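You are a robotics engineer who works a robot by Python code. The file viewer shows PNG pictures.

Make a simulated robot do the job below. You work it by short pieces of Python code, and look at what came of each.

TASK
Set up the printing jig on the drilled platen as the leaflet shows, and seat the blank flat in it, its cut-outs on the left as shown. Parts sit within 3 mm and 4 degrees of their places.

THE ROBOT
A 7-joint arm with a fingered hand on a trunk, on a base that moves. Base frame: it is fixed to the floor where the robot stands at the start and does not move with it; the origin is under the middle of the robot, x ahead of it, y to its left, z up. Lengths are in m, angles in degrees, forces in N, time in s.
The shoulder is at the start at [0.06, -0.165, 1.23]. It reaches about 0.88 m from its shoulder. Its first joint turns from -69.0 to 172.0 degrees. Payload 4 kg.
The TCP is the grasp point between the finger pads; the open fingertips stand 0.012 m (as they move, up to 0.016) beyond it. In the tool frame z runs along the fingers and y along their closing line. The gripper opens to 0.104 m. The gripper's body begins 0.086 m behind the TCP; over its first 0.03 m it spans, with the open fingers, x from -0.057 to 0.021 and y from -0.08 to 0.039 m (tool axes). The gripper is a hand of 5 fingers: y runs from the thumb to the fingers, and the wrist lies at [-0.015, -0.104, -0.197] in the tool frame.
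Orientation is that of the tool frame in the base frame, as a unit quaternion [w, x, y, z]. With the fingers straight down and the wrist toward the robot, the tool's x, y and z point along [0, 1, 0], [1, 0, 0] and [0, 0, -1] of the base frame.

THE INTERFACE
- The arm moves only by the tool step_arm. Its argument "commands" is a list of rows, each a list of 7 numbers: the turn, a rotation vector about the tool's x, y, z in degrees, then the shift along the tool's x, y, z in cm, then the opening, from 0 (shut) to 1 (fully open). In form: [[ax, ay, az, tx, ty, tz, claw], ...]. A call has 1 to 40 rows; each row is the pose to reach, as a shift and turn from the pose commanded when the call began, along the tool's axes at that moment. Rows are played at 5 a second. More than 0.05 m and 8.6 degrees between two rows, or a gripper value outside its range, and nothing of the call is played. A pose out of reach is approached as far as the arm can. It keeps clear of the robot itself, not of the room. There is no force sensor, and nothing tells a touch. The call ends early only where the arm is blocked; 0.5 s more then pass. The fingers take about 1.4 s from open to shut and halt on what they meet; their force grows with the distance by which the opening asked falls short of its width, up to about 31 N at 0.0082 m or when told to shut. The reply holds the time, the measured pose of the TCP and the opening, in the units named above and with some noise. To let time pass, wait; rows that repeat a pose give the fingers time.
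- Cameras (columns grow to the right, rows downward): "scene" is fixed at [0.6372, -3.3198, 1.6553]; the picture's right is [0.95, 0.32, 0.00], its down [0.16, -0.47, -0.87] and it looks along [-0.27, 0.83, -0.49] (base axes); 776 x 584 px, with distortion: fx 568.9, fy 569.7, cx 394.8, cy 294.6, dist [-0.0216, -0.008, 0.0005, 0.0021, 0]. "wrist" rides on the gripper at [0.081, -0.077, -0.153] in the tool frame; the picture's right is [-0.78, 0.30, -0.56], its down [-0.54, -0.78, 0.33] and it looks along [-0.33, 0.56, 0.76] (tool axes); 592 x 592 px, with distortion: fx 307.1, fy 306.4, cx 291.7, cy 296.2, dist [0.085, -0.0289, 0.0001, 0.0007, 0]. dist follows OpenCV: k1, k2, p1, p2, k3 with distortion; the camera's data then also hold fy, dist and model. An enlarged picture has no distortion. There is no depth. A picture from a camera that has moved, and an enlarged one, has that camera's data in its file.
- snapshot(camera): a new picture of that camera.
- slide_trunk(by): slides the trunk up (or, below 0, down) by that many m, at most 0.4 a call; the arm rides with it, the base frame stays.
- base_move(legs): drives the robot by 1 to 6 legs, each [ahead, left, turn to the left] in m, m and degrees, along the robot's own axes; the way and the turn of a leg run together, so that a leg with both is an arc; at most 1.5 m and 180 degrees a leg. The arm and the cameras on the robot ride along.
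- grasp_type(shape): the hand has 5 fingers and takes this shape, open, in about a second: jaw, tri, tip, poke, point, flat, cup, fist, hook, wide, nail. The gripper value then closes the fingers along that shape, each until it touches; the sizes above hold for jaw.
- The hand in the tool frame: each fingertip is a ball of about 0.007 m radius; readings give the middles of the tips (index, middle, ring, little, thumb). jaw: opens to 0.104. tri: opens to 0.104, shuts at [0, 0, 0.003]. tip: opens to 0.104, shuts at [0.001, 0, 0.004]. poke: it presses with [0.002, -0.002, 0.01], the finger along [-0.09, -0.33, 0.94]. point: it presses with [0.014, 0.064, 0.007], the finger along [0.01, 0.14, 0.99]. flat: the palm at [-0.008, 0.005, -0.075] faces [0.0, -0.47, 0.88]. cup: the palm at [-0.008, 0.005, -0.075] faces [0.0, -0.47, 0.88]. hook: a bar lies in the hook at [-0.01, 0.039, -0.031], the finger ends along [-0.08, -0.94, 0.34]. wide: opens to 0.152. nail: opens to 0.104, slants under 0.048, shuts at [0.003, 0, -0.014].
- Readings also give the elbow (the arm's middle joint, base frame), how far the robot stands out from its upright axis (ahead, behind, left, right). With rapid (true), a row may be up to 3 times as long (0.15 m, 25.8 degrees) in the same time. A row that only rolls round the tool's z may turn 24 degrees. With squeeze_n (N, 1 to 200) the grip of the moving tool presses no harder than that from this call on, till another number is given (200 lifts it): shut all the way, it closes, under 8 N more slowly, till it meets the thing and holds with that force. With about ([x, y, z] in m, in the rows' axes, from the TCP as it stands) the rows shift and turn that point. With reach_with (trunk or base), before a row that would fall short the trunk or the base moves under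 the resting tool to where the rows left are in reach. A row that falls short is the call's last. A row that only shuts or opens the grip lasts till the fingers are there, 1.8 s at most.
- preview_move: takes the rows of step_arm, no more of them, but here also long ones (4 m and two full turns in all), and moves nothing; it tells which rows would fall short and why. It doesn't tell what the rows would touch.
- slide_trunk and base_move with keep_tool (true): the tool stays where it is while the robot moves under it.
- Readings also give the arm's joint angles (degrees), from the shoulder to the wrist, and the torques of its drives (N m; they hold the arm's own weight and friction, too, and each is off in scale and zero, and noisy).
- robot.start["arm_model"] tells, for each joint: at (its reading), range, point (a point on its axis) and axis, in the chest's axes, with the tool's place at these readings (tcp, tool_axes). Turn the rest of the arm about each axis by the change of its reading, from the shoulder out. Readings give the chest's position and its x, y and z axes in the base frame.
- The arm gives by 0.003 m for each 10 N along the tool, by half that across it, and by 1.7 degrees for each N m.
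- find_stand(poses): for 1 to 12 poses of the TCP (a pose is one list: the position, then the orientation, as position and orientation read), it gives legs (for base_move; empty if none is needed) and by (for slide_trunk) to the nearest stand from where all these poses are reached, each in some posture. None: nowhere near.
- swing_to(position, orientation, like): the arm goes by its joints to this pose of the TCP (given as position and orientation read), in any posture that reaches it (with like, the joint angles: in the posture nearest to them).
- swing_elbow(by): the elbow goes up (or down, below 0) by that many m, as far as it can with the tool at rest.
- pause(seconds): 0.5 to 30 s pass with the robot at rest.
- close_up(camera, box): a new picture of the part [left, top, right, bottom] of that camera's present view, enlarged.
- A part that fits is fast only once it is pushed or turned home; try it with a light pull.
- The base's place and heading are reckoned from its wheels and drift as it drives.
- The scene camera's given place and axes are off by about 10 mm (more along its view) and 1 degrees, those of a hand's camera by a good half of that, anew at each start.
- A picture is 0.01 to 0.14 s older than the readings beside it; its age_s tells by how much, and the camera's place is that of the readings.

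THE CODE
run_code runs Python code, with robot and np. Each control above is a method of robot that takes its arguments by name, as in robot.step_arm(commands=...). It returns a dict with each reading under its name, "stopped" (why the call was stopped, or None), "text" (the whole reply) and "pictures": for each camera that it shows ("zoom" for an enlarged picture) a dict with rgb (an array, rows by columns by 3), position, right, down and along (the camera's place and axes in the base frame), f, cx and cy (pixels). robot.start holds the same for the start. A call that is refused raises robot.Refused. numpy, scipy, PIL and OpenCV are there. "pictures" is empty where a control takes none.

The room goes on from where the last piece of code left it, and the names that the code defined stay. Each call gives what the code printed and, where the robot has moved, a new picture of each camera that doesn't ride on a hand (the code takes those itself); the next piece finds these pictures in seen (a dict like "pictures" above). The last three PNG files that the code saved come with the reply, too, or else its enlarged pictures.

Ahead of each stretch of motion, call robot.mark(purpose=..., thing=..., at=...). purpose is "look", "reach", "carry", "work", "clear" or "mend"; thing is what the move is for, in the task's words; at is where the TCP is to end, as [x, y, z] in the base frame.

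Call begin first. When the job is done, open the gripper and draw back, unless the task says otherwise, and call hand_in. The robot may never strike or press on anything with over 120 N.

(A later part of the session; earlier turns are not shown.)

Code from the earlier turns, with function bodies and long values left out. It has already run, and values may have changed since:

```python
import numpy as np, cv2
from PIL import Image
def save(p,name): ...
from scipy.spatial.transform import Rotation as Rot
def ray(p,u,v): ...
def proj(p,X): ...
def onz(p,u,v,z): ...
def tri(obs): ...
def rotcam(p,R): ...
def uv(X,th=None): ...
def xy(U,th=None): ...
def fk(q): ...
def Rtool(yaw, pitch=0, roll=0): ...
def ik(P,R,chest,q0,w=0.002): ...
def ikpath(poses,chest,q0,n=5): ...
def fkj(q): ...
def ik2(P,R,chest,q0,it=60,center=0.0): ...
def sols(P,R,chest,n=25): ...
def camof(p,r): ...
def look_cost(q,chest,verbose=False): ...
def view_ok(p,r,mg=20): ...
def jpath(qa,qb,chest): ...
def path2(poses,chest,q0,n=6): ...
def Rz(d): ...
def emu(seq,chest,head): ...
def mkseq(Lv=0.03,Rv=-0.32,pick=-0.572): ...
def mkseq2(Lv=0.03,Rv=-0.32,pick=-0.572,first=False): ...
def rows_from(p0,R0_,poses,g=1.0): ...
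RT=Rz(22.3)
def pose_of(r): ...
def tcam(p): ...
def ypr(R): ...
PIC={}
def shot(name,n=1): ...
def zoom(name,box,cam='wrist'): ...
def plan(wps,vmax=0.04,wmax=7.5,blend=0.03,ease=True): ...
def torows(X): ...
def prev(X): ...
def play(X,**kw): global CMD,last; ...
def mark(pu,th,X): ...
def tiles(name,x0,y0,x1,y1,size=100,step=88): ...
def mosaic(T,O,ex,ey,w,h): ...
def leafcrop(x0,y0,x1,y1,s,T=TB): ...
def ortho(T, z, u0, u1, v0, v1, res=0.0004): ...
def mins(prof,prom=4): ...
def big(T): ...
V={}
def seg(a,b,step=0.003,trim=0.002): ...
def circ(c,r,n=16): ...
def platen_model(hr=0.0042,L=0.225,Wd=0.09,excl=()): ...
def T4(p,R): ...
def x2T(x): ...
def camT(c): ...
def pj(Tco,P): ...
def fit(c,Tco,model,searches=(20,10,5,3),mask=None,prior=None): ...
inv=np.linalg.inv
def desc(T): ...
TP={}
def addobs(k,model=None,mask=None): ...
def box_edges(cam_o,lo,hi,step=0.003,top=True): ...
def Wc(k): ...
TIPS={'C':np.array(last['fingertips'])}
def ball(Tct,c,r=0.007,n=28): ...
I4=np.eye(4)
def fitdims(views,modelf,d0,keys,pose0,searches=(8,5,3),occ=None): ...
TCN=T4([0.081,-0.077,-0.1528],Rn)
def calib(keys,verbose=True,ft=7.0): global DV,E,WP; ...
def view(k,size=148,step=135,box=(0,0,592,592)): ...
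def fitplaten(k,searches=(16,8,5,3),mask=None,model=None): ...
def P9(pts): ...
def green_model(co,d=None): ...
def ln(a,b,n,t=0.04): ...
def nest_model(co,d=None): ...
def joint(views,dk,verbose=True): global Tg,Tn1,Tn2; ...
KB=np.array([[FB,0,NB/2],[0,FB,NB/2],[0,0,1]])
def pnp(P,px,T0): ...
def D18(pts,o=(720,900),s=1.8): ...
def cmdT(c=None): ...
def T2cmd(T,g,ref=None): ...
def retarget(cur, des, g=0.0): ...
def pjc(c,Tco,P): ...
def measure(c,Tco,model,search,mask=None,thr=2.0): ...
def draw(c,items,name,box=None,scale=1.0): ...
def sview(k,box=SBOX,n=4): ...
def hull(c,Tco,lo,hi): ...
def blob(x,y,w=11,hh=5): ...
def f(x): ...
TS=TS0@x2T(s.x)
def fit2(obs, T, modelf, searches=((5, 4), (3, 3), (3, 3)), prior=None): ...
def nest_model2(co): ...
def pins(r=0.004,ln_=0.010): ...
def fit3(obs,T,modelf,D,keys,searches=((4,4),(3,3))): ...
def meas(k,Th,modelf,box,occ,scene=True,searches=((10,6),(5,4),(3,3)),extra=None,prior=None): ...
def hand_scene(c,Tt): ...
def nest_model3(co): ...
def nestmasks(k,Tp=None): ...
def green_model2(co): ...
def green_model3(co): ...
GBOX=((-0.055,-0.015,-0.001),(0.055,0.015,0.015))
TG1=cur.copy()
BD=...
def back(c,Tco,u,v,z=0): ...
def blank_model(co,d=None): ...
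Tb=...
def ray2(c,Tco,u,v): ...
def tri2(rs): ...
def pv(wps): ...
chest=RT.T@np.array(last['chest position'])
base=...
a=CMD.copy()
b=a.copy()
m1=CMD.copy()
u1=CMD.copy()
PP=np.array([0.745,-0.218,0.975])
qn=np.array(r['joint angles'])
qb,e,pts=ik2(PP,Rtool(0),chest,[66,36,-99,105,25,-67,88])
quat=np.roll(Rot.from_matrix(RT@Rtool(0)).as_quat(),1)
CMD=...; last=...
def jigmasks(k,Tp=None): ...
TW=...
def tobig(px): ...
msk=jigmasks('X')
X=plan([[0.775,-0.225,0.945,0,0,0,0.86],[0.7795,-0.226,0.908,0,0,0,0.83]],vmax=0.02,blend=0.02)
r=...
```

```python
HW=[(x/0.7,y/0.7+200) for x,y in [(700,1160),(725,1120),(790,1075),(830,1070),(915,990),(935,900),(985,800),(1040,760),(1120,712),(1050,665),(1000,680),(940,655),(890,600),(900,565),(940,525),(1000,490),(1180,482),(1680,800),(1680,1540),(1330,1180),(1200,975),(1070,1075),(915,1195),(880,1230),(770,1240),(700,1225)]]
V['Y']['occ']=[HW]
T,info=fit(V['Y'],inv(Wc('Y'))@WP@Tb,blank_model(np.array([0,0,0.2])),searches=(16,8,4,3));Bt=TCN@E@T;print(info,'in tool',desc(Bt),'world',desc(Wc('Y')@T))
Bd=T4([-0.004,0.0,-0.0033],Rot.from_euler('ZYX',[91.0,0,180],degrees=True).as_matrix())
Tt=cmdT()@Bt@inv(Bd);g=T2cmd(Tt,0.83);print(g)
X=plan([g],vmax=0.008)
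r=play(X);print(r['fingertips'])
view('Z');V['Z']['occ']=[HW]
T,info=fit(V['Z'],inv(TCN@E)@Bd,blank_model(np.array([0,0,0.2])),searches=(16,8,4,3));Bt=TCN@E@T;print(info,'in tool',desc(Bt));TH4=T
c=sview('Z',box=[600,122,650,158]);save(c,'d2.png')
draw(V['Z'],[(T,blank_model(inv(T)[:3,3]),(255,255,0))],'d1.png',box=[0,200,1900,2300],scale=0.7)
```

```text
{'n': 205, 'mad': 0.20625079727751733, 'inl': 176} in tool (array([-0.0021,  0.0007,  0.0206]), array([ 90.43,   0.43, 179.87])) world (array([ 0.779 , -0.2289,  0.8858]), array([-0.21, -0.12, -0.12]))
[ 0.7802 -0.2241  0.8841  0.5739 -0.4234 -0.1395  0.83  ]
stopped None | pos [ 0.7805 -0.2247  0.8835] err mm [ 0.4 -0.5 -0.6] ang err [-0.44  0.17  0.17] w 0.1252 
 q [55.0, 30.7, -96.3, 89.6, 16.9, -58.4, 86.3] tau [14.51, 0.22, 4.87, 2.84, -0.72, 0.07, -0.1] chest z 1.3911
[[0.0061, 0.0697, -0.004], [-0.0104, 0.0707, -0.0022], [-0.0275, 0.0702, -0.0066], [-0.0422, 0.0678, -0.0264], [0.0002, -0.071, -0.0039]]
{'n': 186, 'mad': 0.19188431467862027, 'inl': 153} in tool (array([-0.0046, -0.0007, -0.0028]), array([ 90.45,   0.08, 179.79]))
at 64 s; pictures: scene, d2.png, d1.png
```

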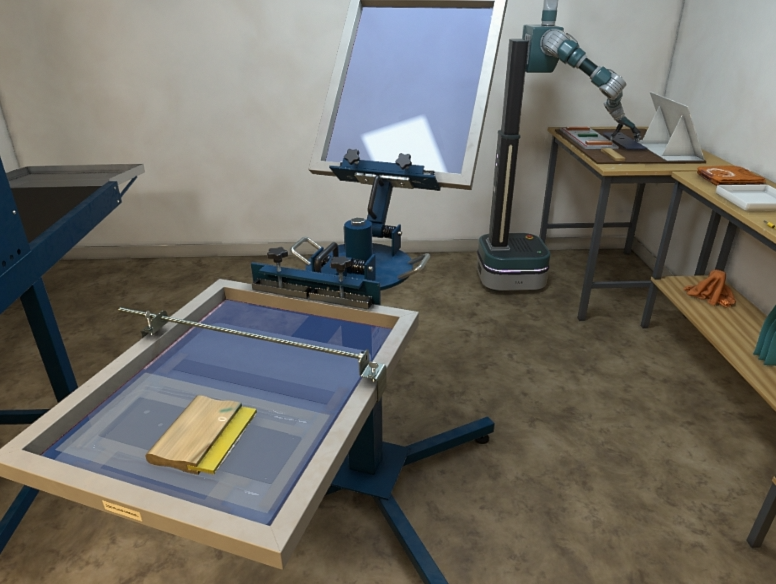

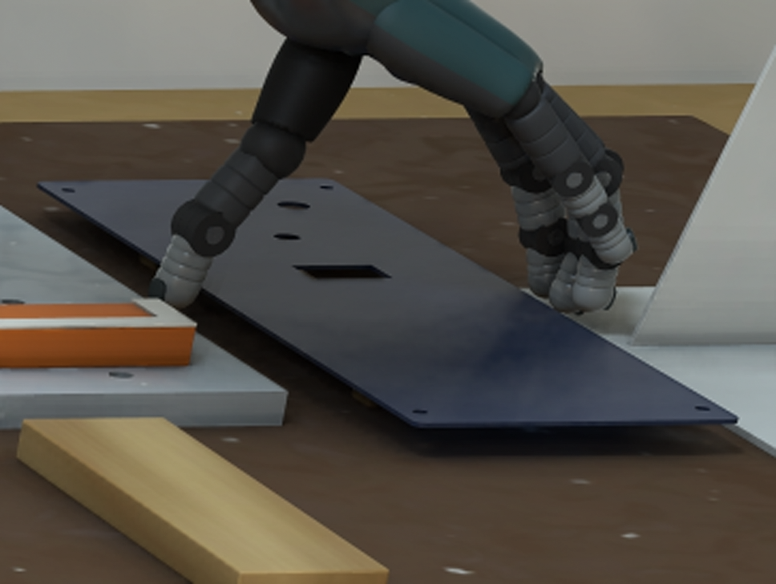

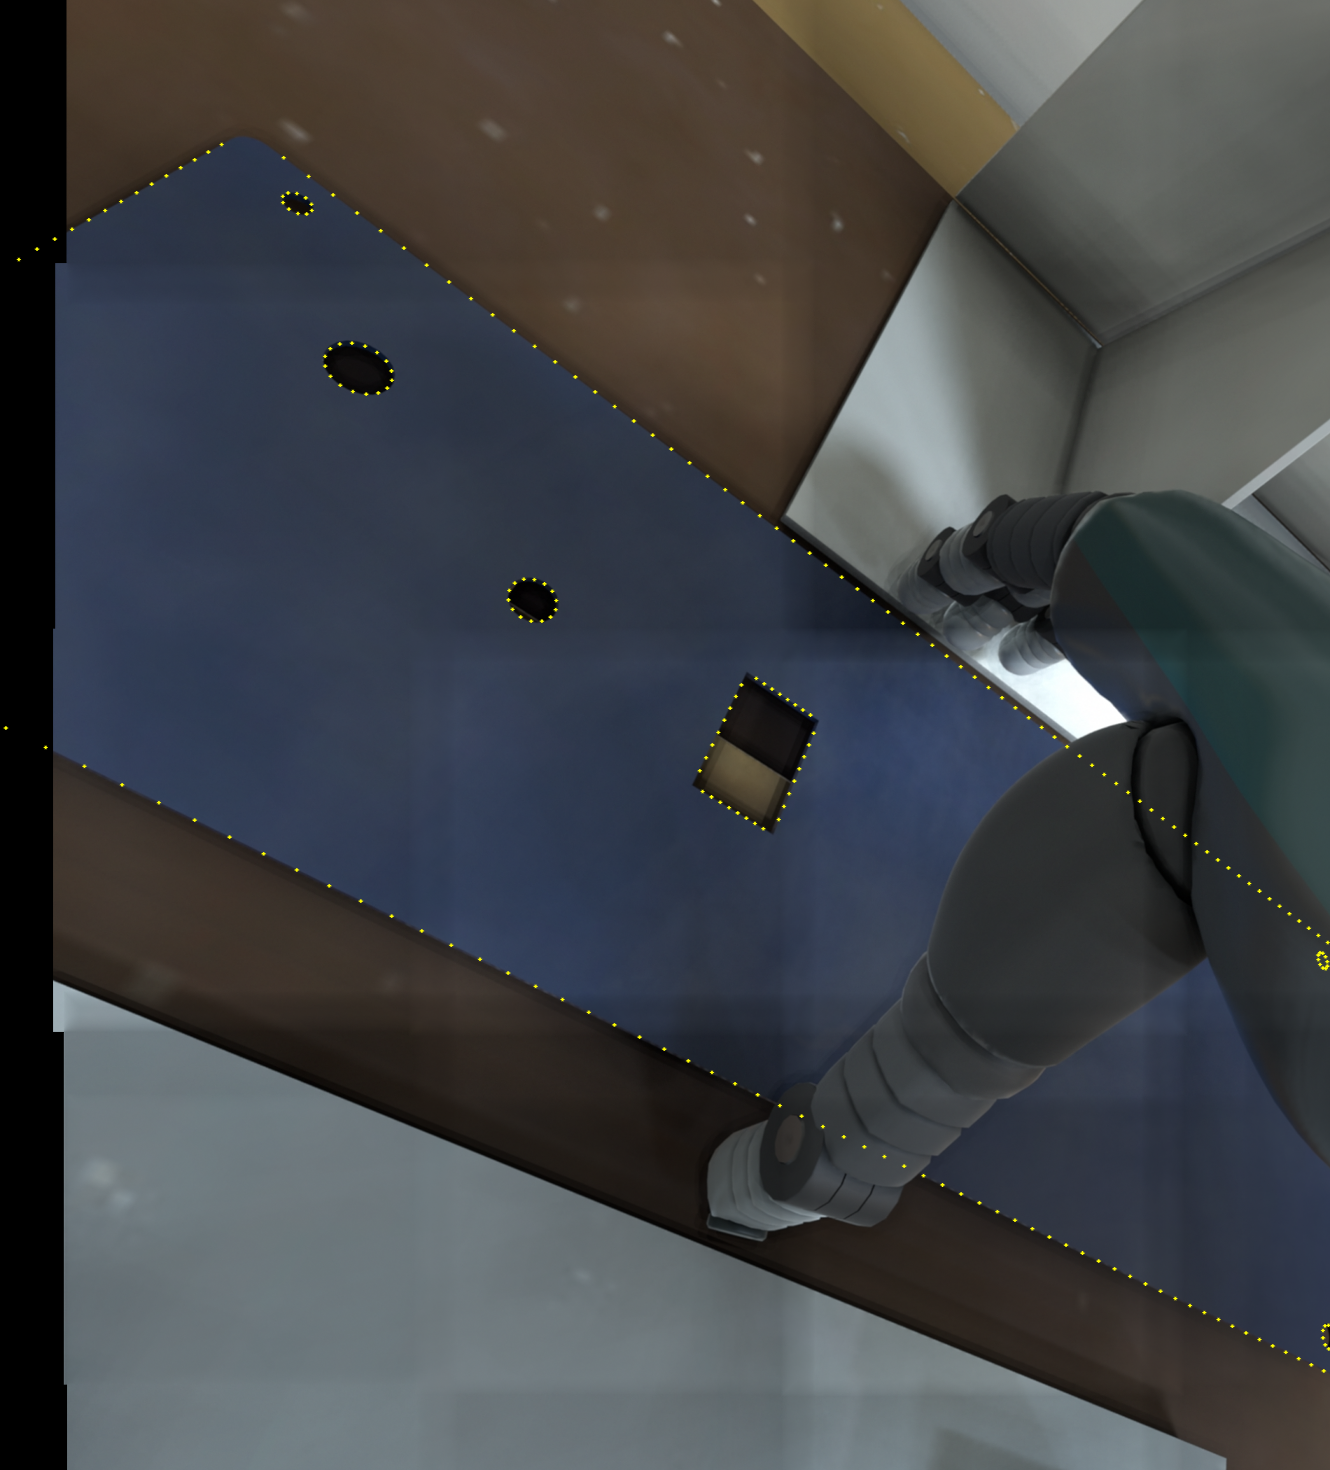

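```python
a=CMD.copy();a[2]-=0.001;a[0]-=0.0005;a[6]=0.79
b=a.copy();b[6]=0.0
r=play(np.array([a,b]),squeeze_n=20);print(r['fingertips'])
view('Z2');V['Z2']['occ']=[HW]
T,info=fit(V['Z2'],TH4,blank_model(np.array([0,0,0.2])),searches=(30,16,8,4,3));Bt=TCN@E@T;print(info,'in tool',desc(Bt),'world',desc(Wc('Z2')@T));TH4=T
c=sview('Z2',box=[600,122,650,158]);Image.fromarray(c['rgb']).resize((1552,1116),Image.BICUBIC).save('d2.png')
draw(V['Z2'],[(T,blank_model(inv(T)[:3,3]),(255,255,0))],'d1.png',box=[0,200,2100,2300],scale=0.7)
```

```text
stopped None | pos [ 0.7782 -0.2249  0.8838] err mm [-1.5 -0.8  0.7] ang err [0.13 0.58 0.17] w 0.1092 
 q [56.2, 30.8, -97.7, 89.9, 17.9, -57.8, 86.6] tau [15.14, 0.13, 4.8, 2.39, -0.75, 0.03, -0.14] chest z 1.388
[[0.0062, 0.0629, -0.0002], [-0.0111, 0.0616, 0.0015], [-0.0277, 0.0627, -0.0008], [-0.042, 0.0525, -0.0169], [0.0009, -0.0611, 0.001]]
{'n': 190, 'mad': 0.27880867617464067, 'inl': 146} in tool (array([-0.0049,  0.0005, -0.0025]), array([ 91.1 ,   0.39, 179.63])) world (array([ 0.78  , -0.2299,  0.886 ]), array([-0.35, -0.14, -0.28]))
at 66 s; pictures: scene, d2.png, d1.png
```

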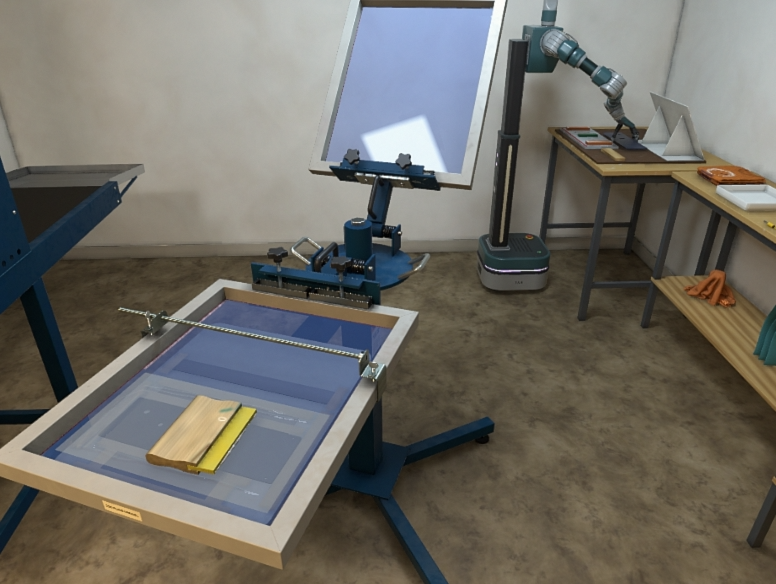

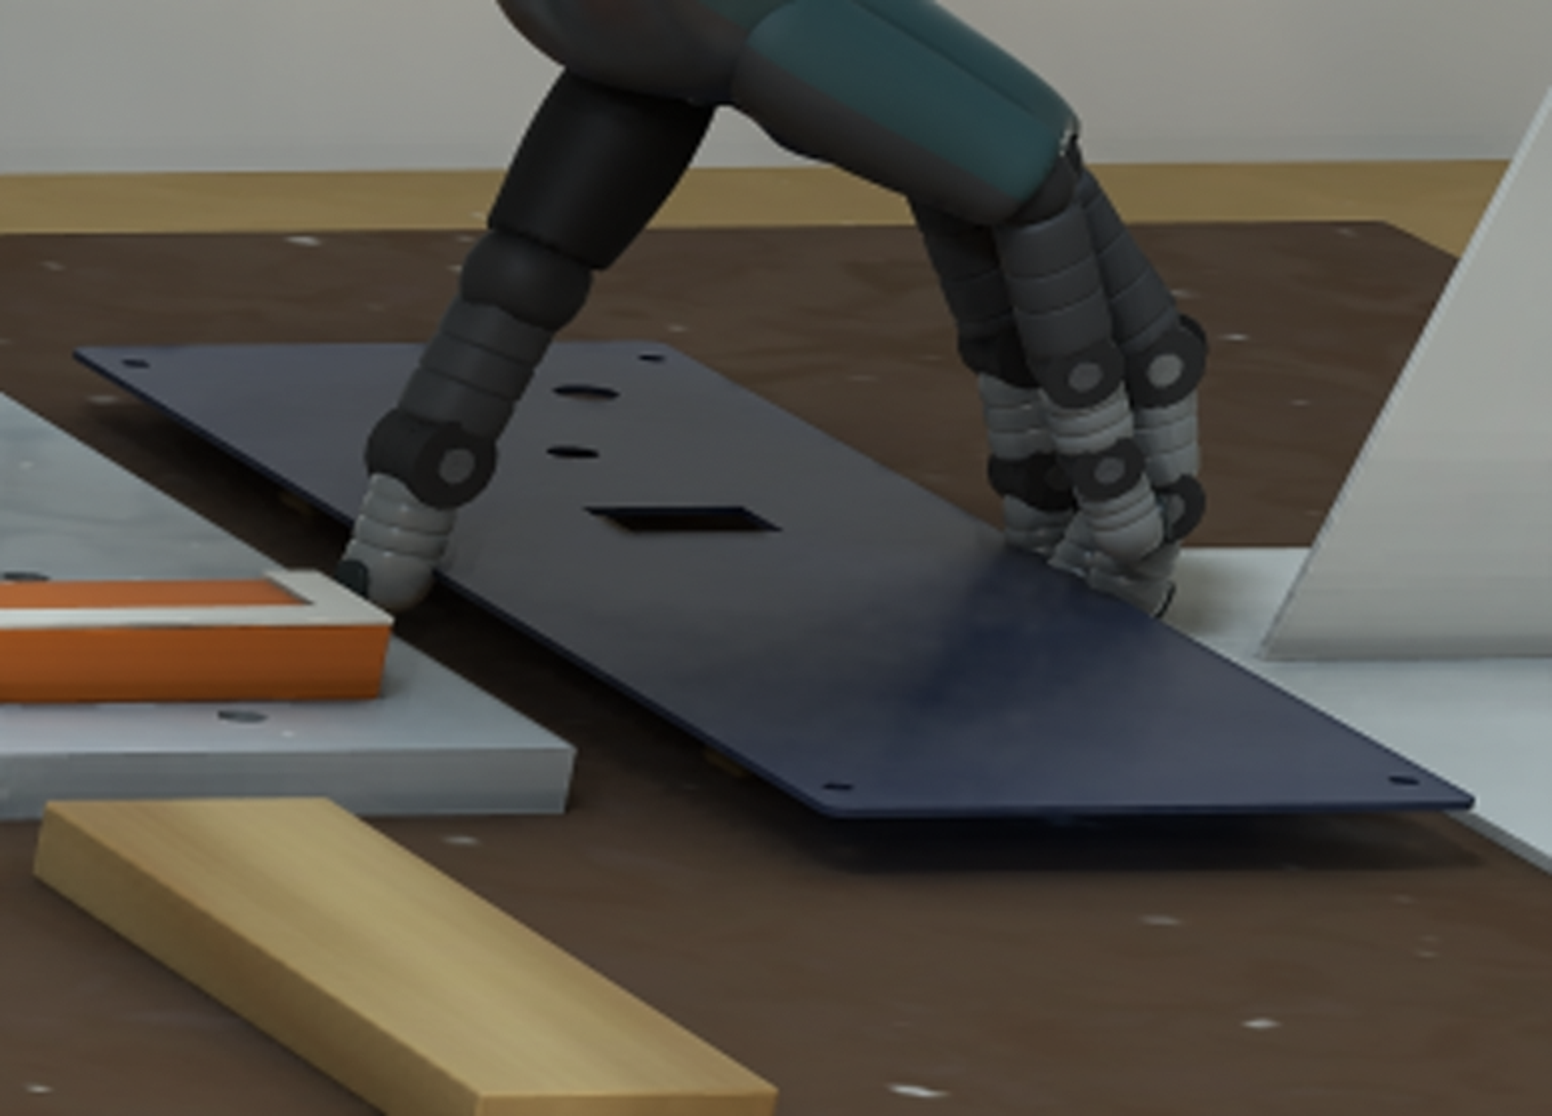

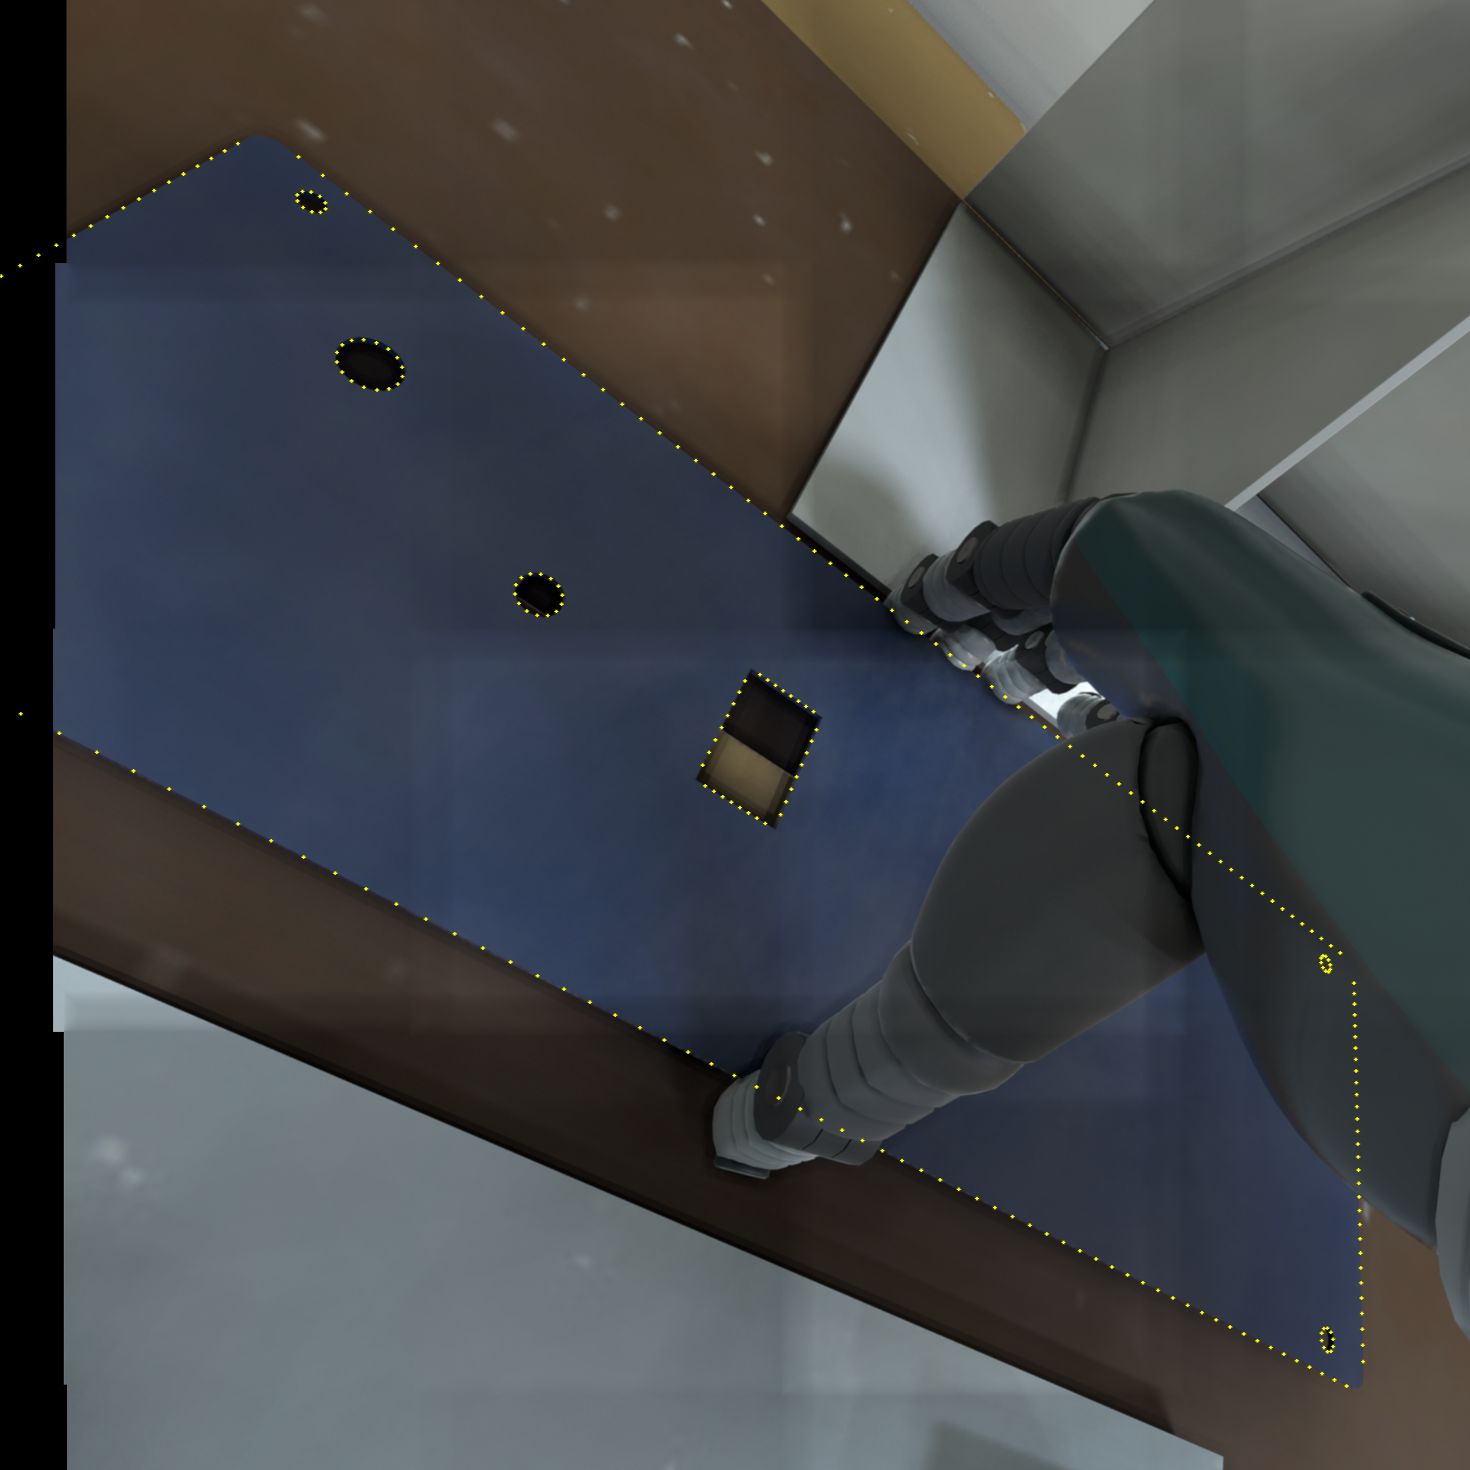

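```python
mark('carry','blank',[0.607,-0.129,0.9])
u=CMD.copy();u[2]+=0.010
r=play(np.array([CMD+(u-CMD)*s for s in(0.25,0.65,1.0)]));print(r['fingertips'])
view('Z3');V['Z3']['occ']=[HW]
T,info=fit(V['Z3'],TH4,blank_model(np.array([0,0,0.2])),searches=(30,16,8,4,3));Bt=TCN@E@T;print(info,'in tool',desc(Bt),'world',desc(Wc('Z3')@T));TH4=T
c=sview('Z3',box=[600,122,650,158]);Image.fromarray(c['rgb']).resize((1552,1116),Image.BICUBIC).save('d2.png')
draw(V['Z3'],[(T,blank_model(inv(T)[:3,3]),(255,255,0))],'d1.png',box=[0,200,2100,2300],scale=0.5)
```

```text
stopped None | pos [ 0.7799 -0.2224  0.8994] err mm [0.3 1.8 6.3] ang err [0.29 0.52 0.49] w 0.0479 
 q [57.3, 31.3, -97.1, 91.6, 19.4, -59.0, 85.6] tau [11.64, 1.78, 2.44, 1.49, -0.41, -0.16, -0.16] chest z 1.3887
[[0.0063, 0.0362, 0.0045], [-0.0112, 0.0407, 0.0036], [-0.0267, 0.0545, 0.0007], [-0.0424, 0.0506, -0.015], [-0.001, -0.0295, 0.0039]]
{'n': 20, 'mad': 0.5776594051010396, 'inl': 15} in tool (array([-0.0028,  0.0026,  0.    ]), array([ 91.8 ,   1.31, 179.36])) world (array([ 0.7829, -0.2254,  0.897 ]), array([-0.95, -1.06, -0.3 ]))
at 67 s; pictures: scene, d2.png, d1.png
```

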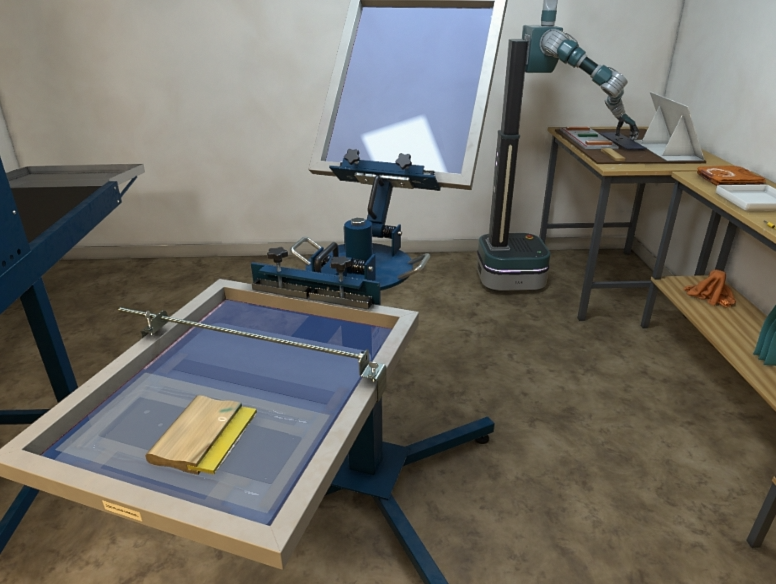

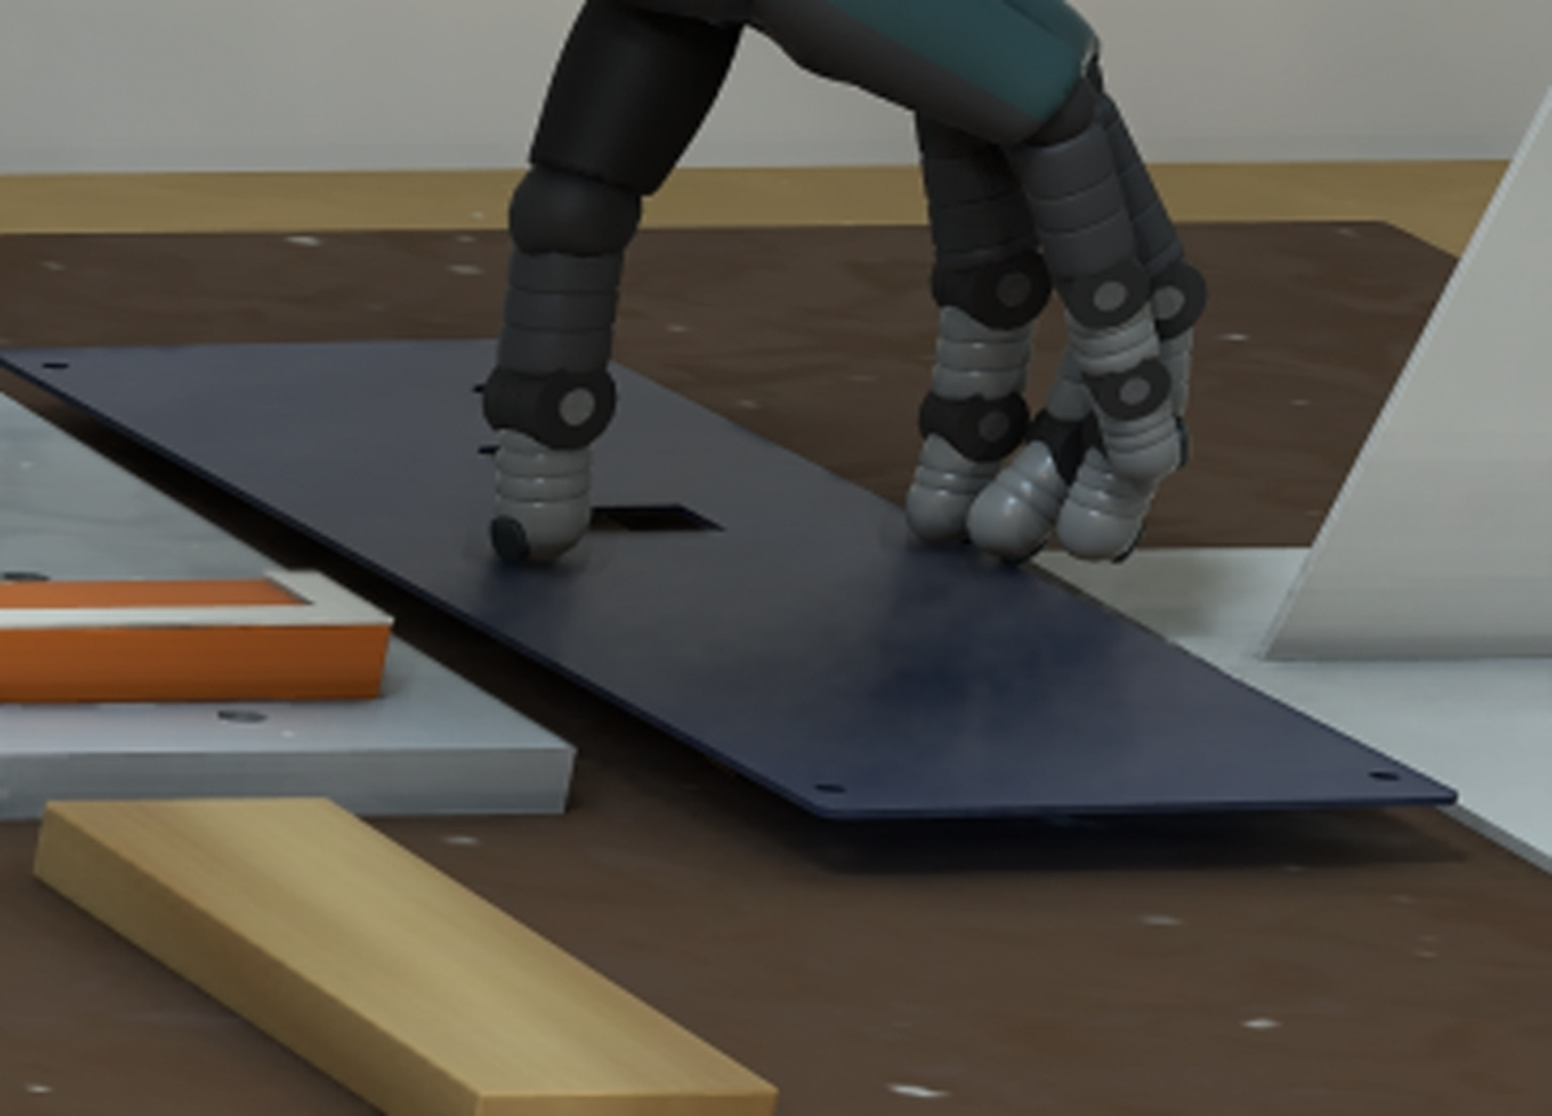

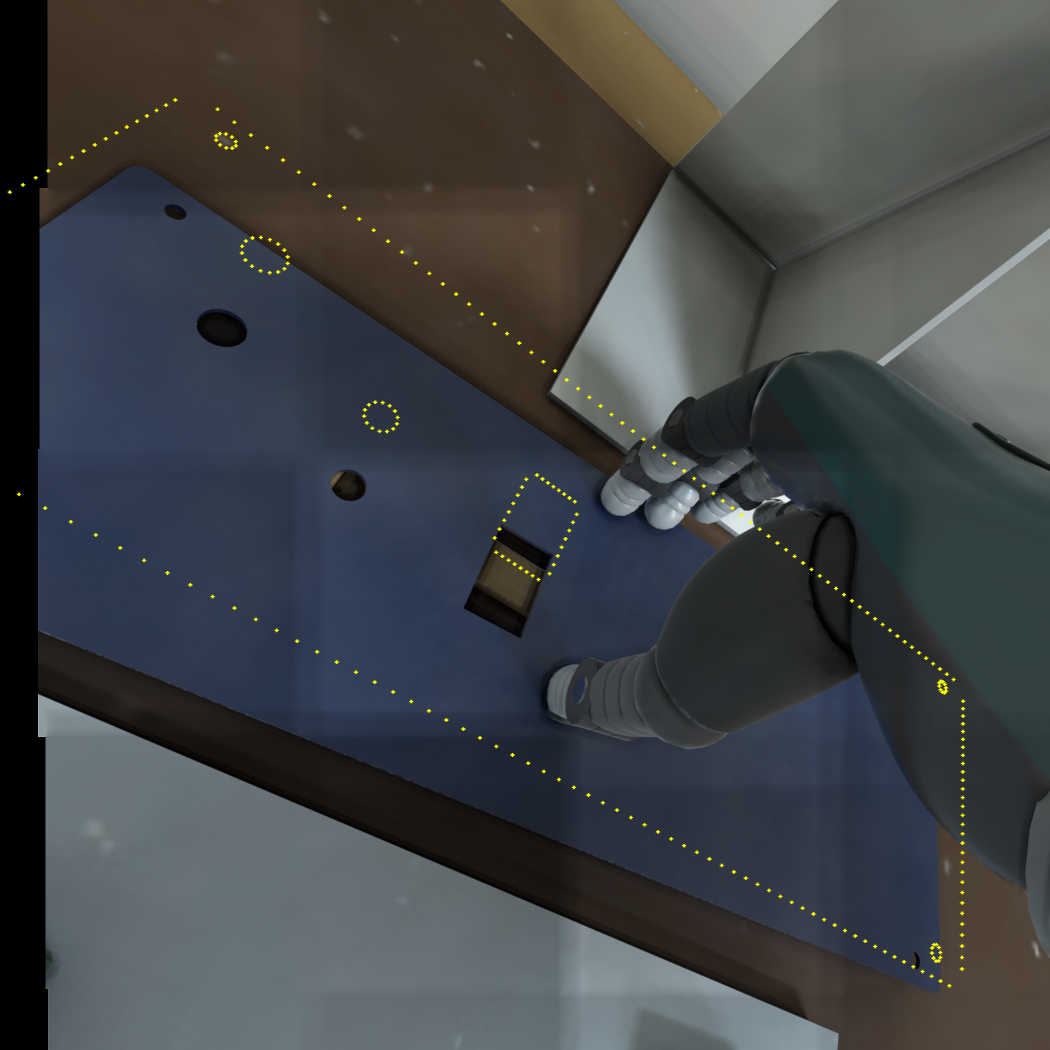

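```python
def D5(p): return np.array(p,float)/0.5+np.array([0,200])
d=BD
P=[(d['hx'],d['hy'],0),(d['ax'],d['ay'],0),(d['bx'],d['by'],0),(d['cx']+d['cw'],d['cy']+d['cl'],0),(d['cx']+d['cw'],d['cy']-d['cl'],0),(d['cx']-d['cw'],d['cy']-d['cl'],0),(d['cx']-d['cw'],d['cy']+d['cl'],0),(-d['hx'],-d['hy'],0)]
T=pnp(P,D5([(175,212),(222,328),(349,485),(502,528),(552,556),(522,638),(464,608),(916,961)]),TH4)
V['Z3']['occ']=[[tuple(p) for p in D5([(540,690),(560,655),(645,645),(690,565),(650,535),(595,500),(620,450),(680,392),(830,345),(1200,500),(1200,1100),(1030,900),(940,835),(860,675),(700,755),(560,735)])]]
T,info=fit(V['Z3'],T,blank_model(np.array([0,0,0.2])),searches=(8,4,3));Bt=TCN@E@T;print(info,'in tool',desc(Bt),'world',desc(Wc('Z3')@T));TB3_=T
print('tips in blank frame now',(inv(Bt)@np.c_[TIPS['Z3'],np.ones(5)].T).T[:,:3])
T2,info=fit(V['Z2'],inv(TCN@E)@T4([-0.0049,0.0005,-0.0025],Rot.from_euler('ZYX',[91.1,0.39,179.63],degrees=True).as_matrix()),blank_model(np.array([0,0,0.2])),searches=(4,3));Bt2=TCN@E@T2
print('tips in blank frame at grip',(inv(Bt2)@np.c_[TIPS['Z2'],np.ones(5)].T).T[:,:3])
def balls_scene(c,Tt,tips,r=0.007):
    out=[]
    for tp in tips: out.append((I4,ball(TS@Tt,tp,r),(255,0,0)))
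    return out
cur3=inv(WP)@Wc('Z3')@T
cur3=fit2([('sZ3',TS,1,None)],cur3,blank_model,searches=((6,6),(4,4)),prior=lambda X:np.r_[(X[:3,3]-cur3[:3,3])[1]/0.0002,Rot.from_matrix(X[:3,:3]@cur3[:3,:3].T).as_rotvec()/0.001])
draw(V['sZ3'],balls_scene(V['sZ3'],cur3@inv(Bt),TIPS['Z3'])+[(TS@cur3,blank_model(inv(TS@cur3)[:3,3]),(255,255,0))],'d1.png',box=[100,150,680,420],scale=3)
draw(V['sZ2'],balls_scene(V['sZ2'],Tb@inv(Bt2),TIPS['Z2'])+[(TS@Tb,blank_model(inv(TS@Tb)[:3,3]),(255,255,0))],'d2.png',box=[100,150,680,420],scale=3)
im=V['Z2']['rgb'];Image.fromarray((np.hstack([im[1560:1960,950:1350],im[900:1300,1230:1630]]).astype(float)*1.7).clip(0,255).astype(np.uint8)).resize((1760,880),Image.BICUBIC).save('d3.png')
```

```text
pnp rms 1.5992024197357466
{'n': 190, 'mad': 0.2896063578482515, 'inl': 171} in tool (array([-0.0063, -0.0097,  0.012 ]), array([ 88.6 ,   0.38, 179.57])) world (array([ 0.7706, -0.2291,  0.885 ]), array([ 2.25, -0.15, -0.08]))
tips in blank frame now [[ 0.0462  0.0114  0.0073]
 [ 0.0503 -0.0062  0.0081]
 [ 0.0637 -0.022   0.0107]
 [ 0.0595 -0.0378  0.0264]
 [-0.0196  0.0057  0.0083]]
tips in blank frame at grip [[ 0.0622  0.0123 -0.0027]
 [ 0.0612 -0.005  -0.0045]
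 [ 0.0626 -0.0216 -0.0023]
 [ 0.0528 -0.0362  0.0138]
 [-0.0617  0.0046 -0.0031]]
fit (array([ 0.1632, -0.0949,  0.0014]), array([ 2.51, -0.09,  0.03])) [('sZ3', 215, 0.09)]
at 67 s; pictures: d1.png, d2.png, d3.png
```

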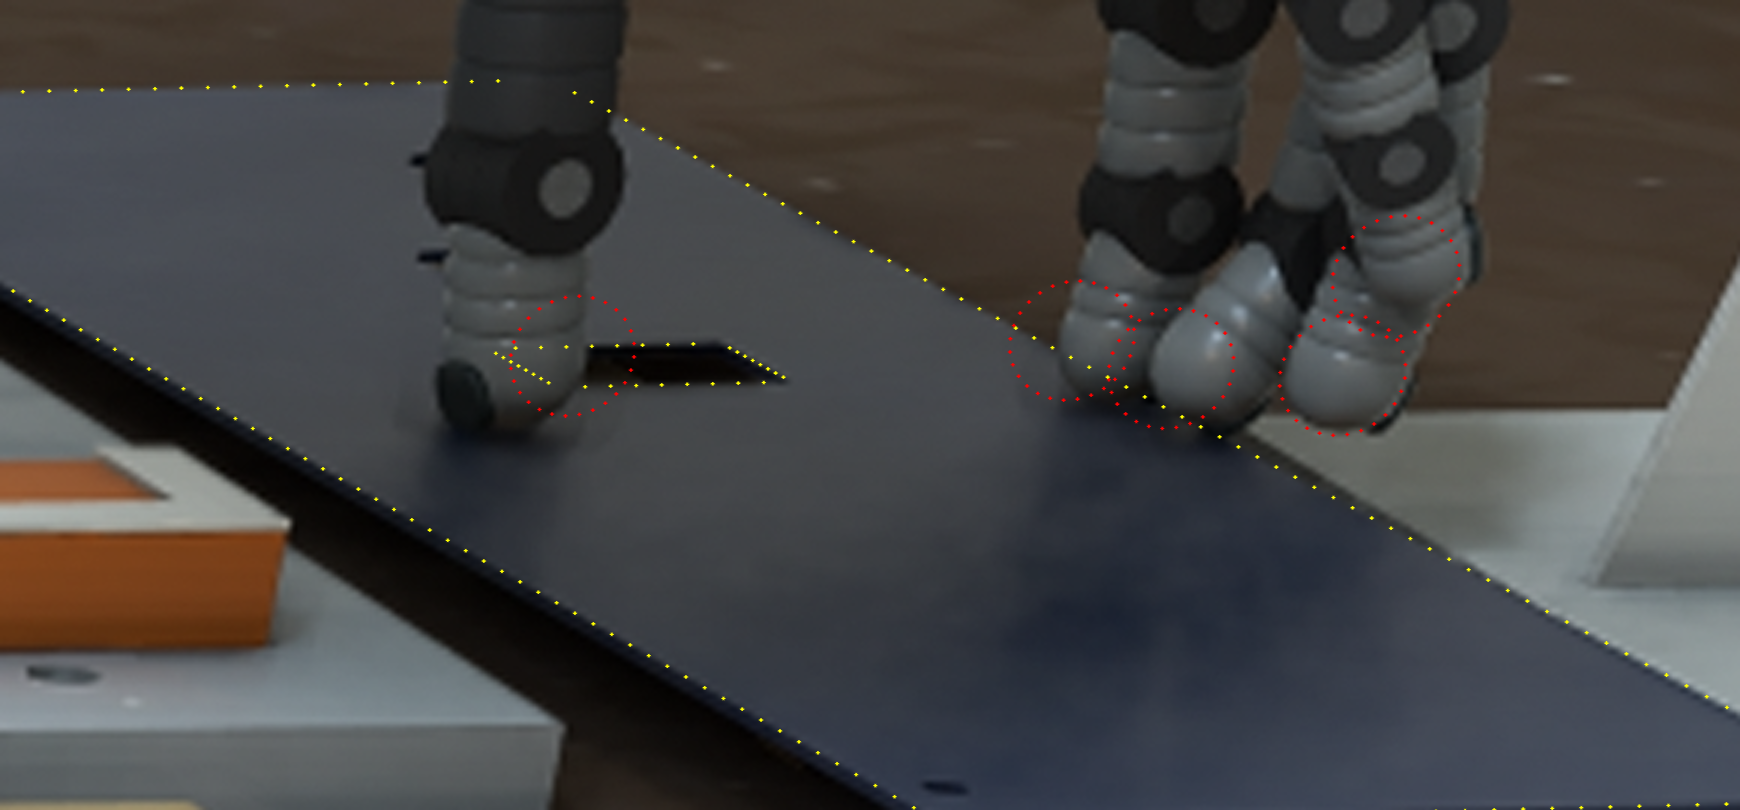

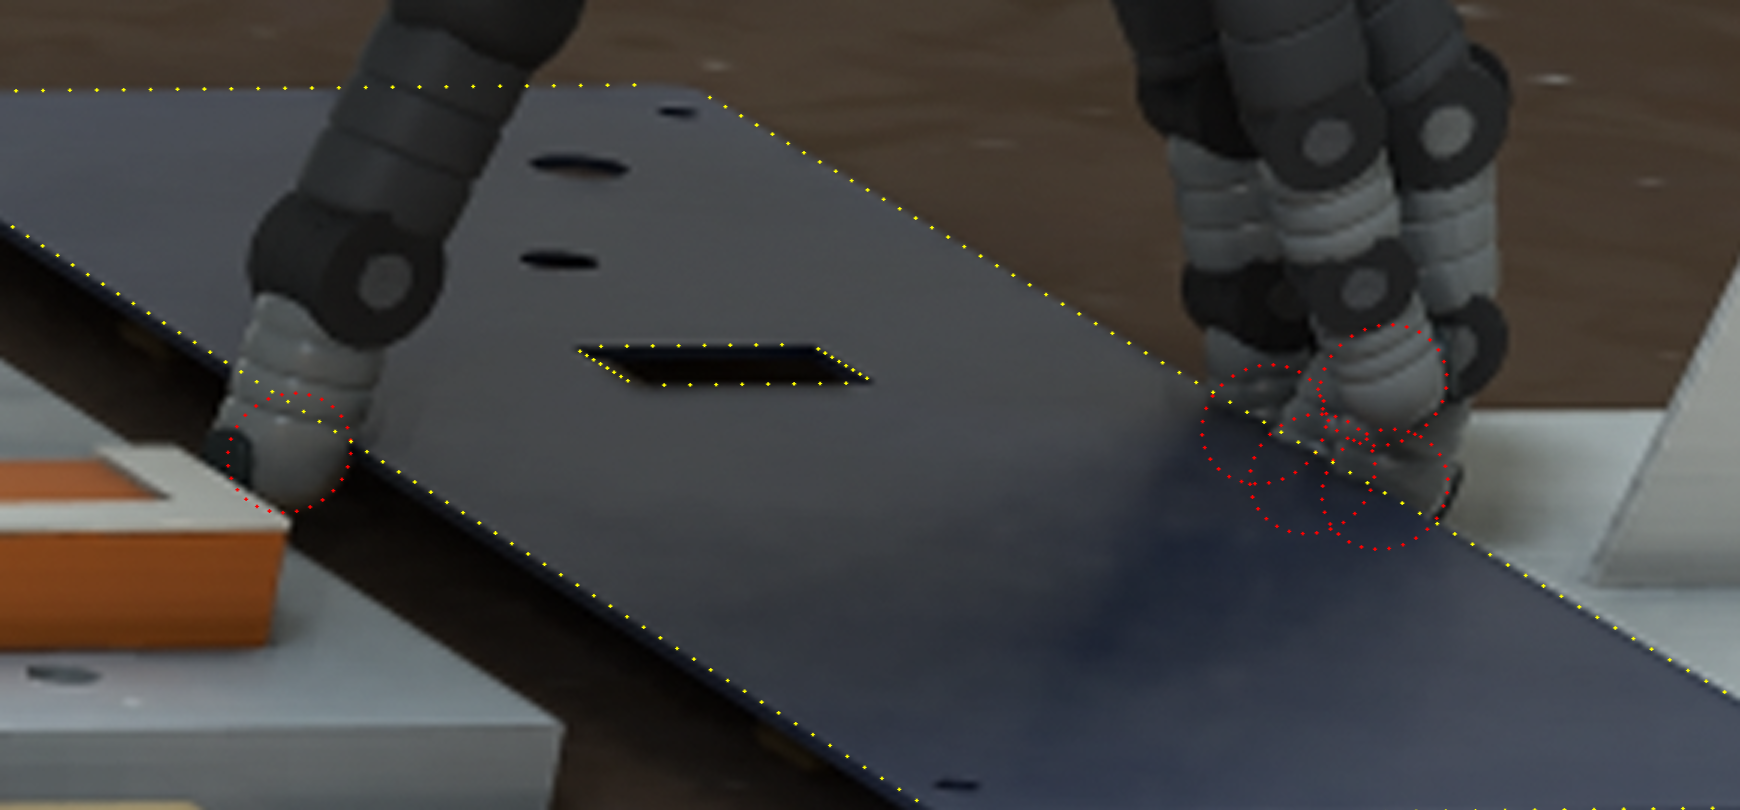

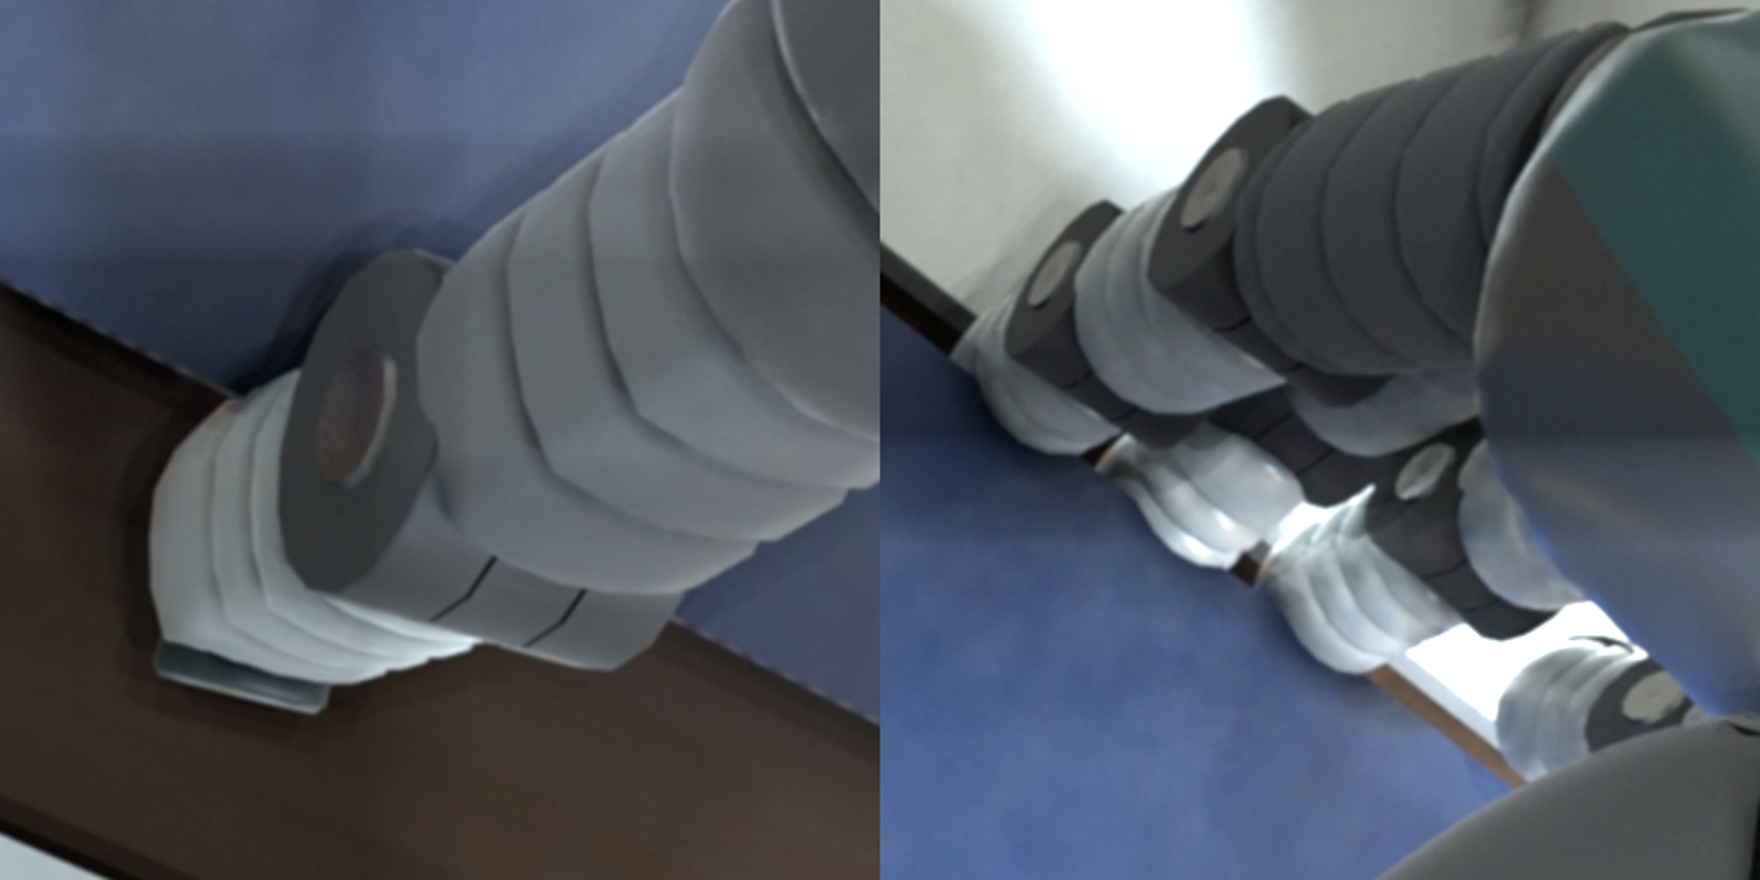

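```python
print(last['clock'])
s=robot.snapshot(camera='wrist');print(s['text'],s['pictures']['wrist']['age_s'],RT.T@s['pictures']['wrist']['position'],V['Z3']['position']);save(s['pictures']['wrist'],'d1.png')
r=robot.preview_move(commands=[[0,0,0,0,0,0,0.0]]);print(r['text'])
def orthoV(c,Tco,x0,x1,y0,y1,z,res=0.0002):
    gy,gx=np.meshgrid(np.arange(y1,y0,-res),np.arange(x1,x0,-res));P=np.stack([gx.ravel(),gy.ravel(),np.full(gx.size,z)],1)
    a=pjc(c,Tco,P)[0].astype(np.float32);return cv2.remap(c['rgb'],a[:,0].reshape(gx.shape),a[:,1].reshape(gx.shape),cv2.INTER_LINEAR)
ims=[orthoV(V['B2'],TP['B']@Tb,-0.03,0.03,0.01,0.11,-0.002),orthoV(V['X'],TP['X']@Tb,-0.03,0.03,0.01,0.11,-0.002),orthoV(V['Z3'],inv(Wc('Z3'))@WP@Tb,-0.03,0.03,0.01,0.11,-0.002)]
Image.fromarray((np.vstack(ims).astype(float)*2.2).clip(0,255).astype(np.uint8)).resize((750,1350)).save('d2.png')
c=sview('Z4',box=[604,134,634,156]);Image.fromarray((c['rgb'].astype(float)*2.2).clip(0,255).astype(np.uint8)).save('d3.png')
```

```text
67.2
taken 0.039 [ 0.7027 -0.1438  1.0506] [ 0.7027 -0.1438  1.0506]
every row is in reach
fingertips at the last pose, as now bent (base frame): [[0.836, 0.108, 0.888], [0.849, 0.094, 0.889], [0.867, 0.085, 0.893], [0.869, 0.068, 0.909], [0.781, 0.077, 0.889]]
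at 67 s; pictures: scene, d1.png, d2.png, d3.png
```

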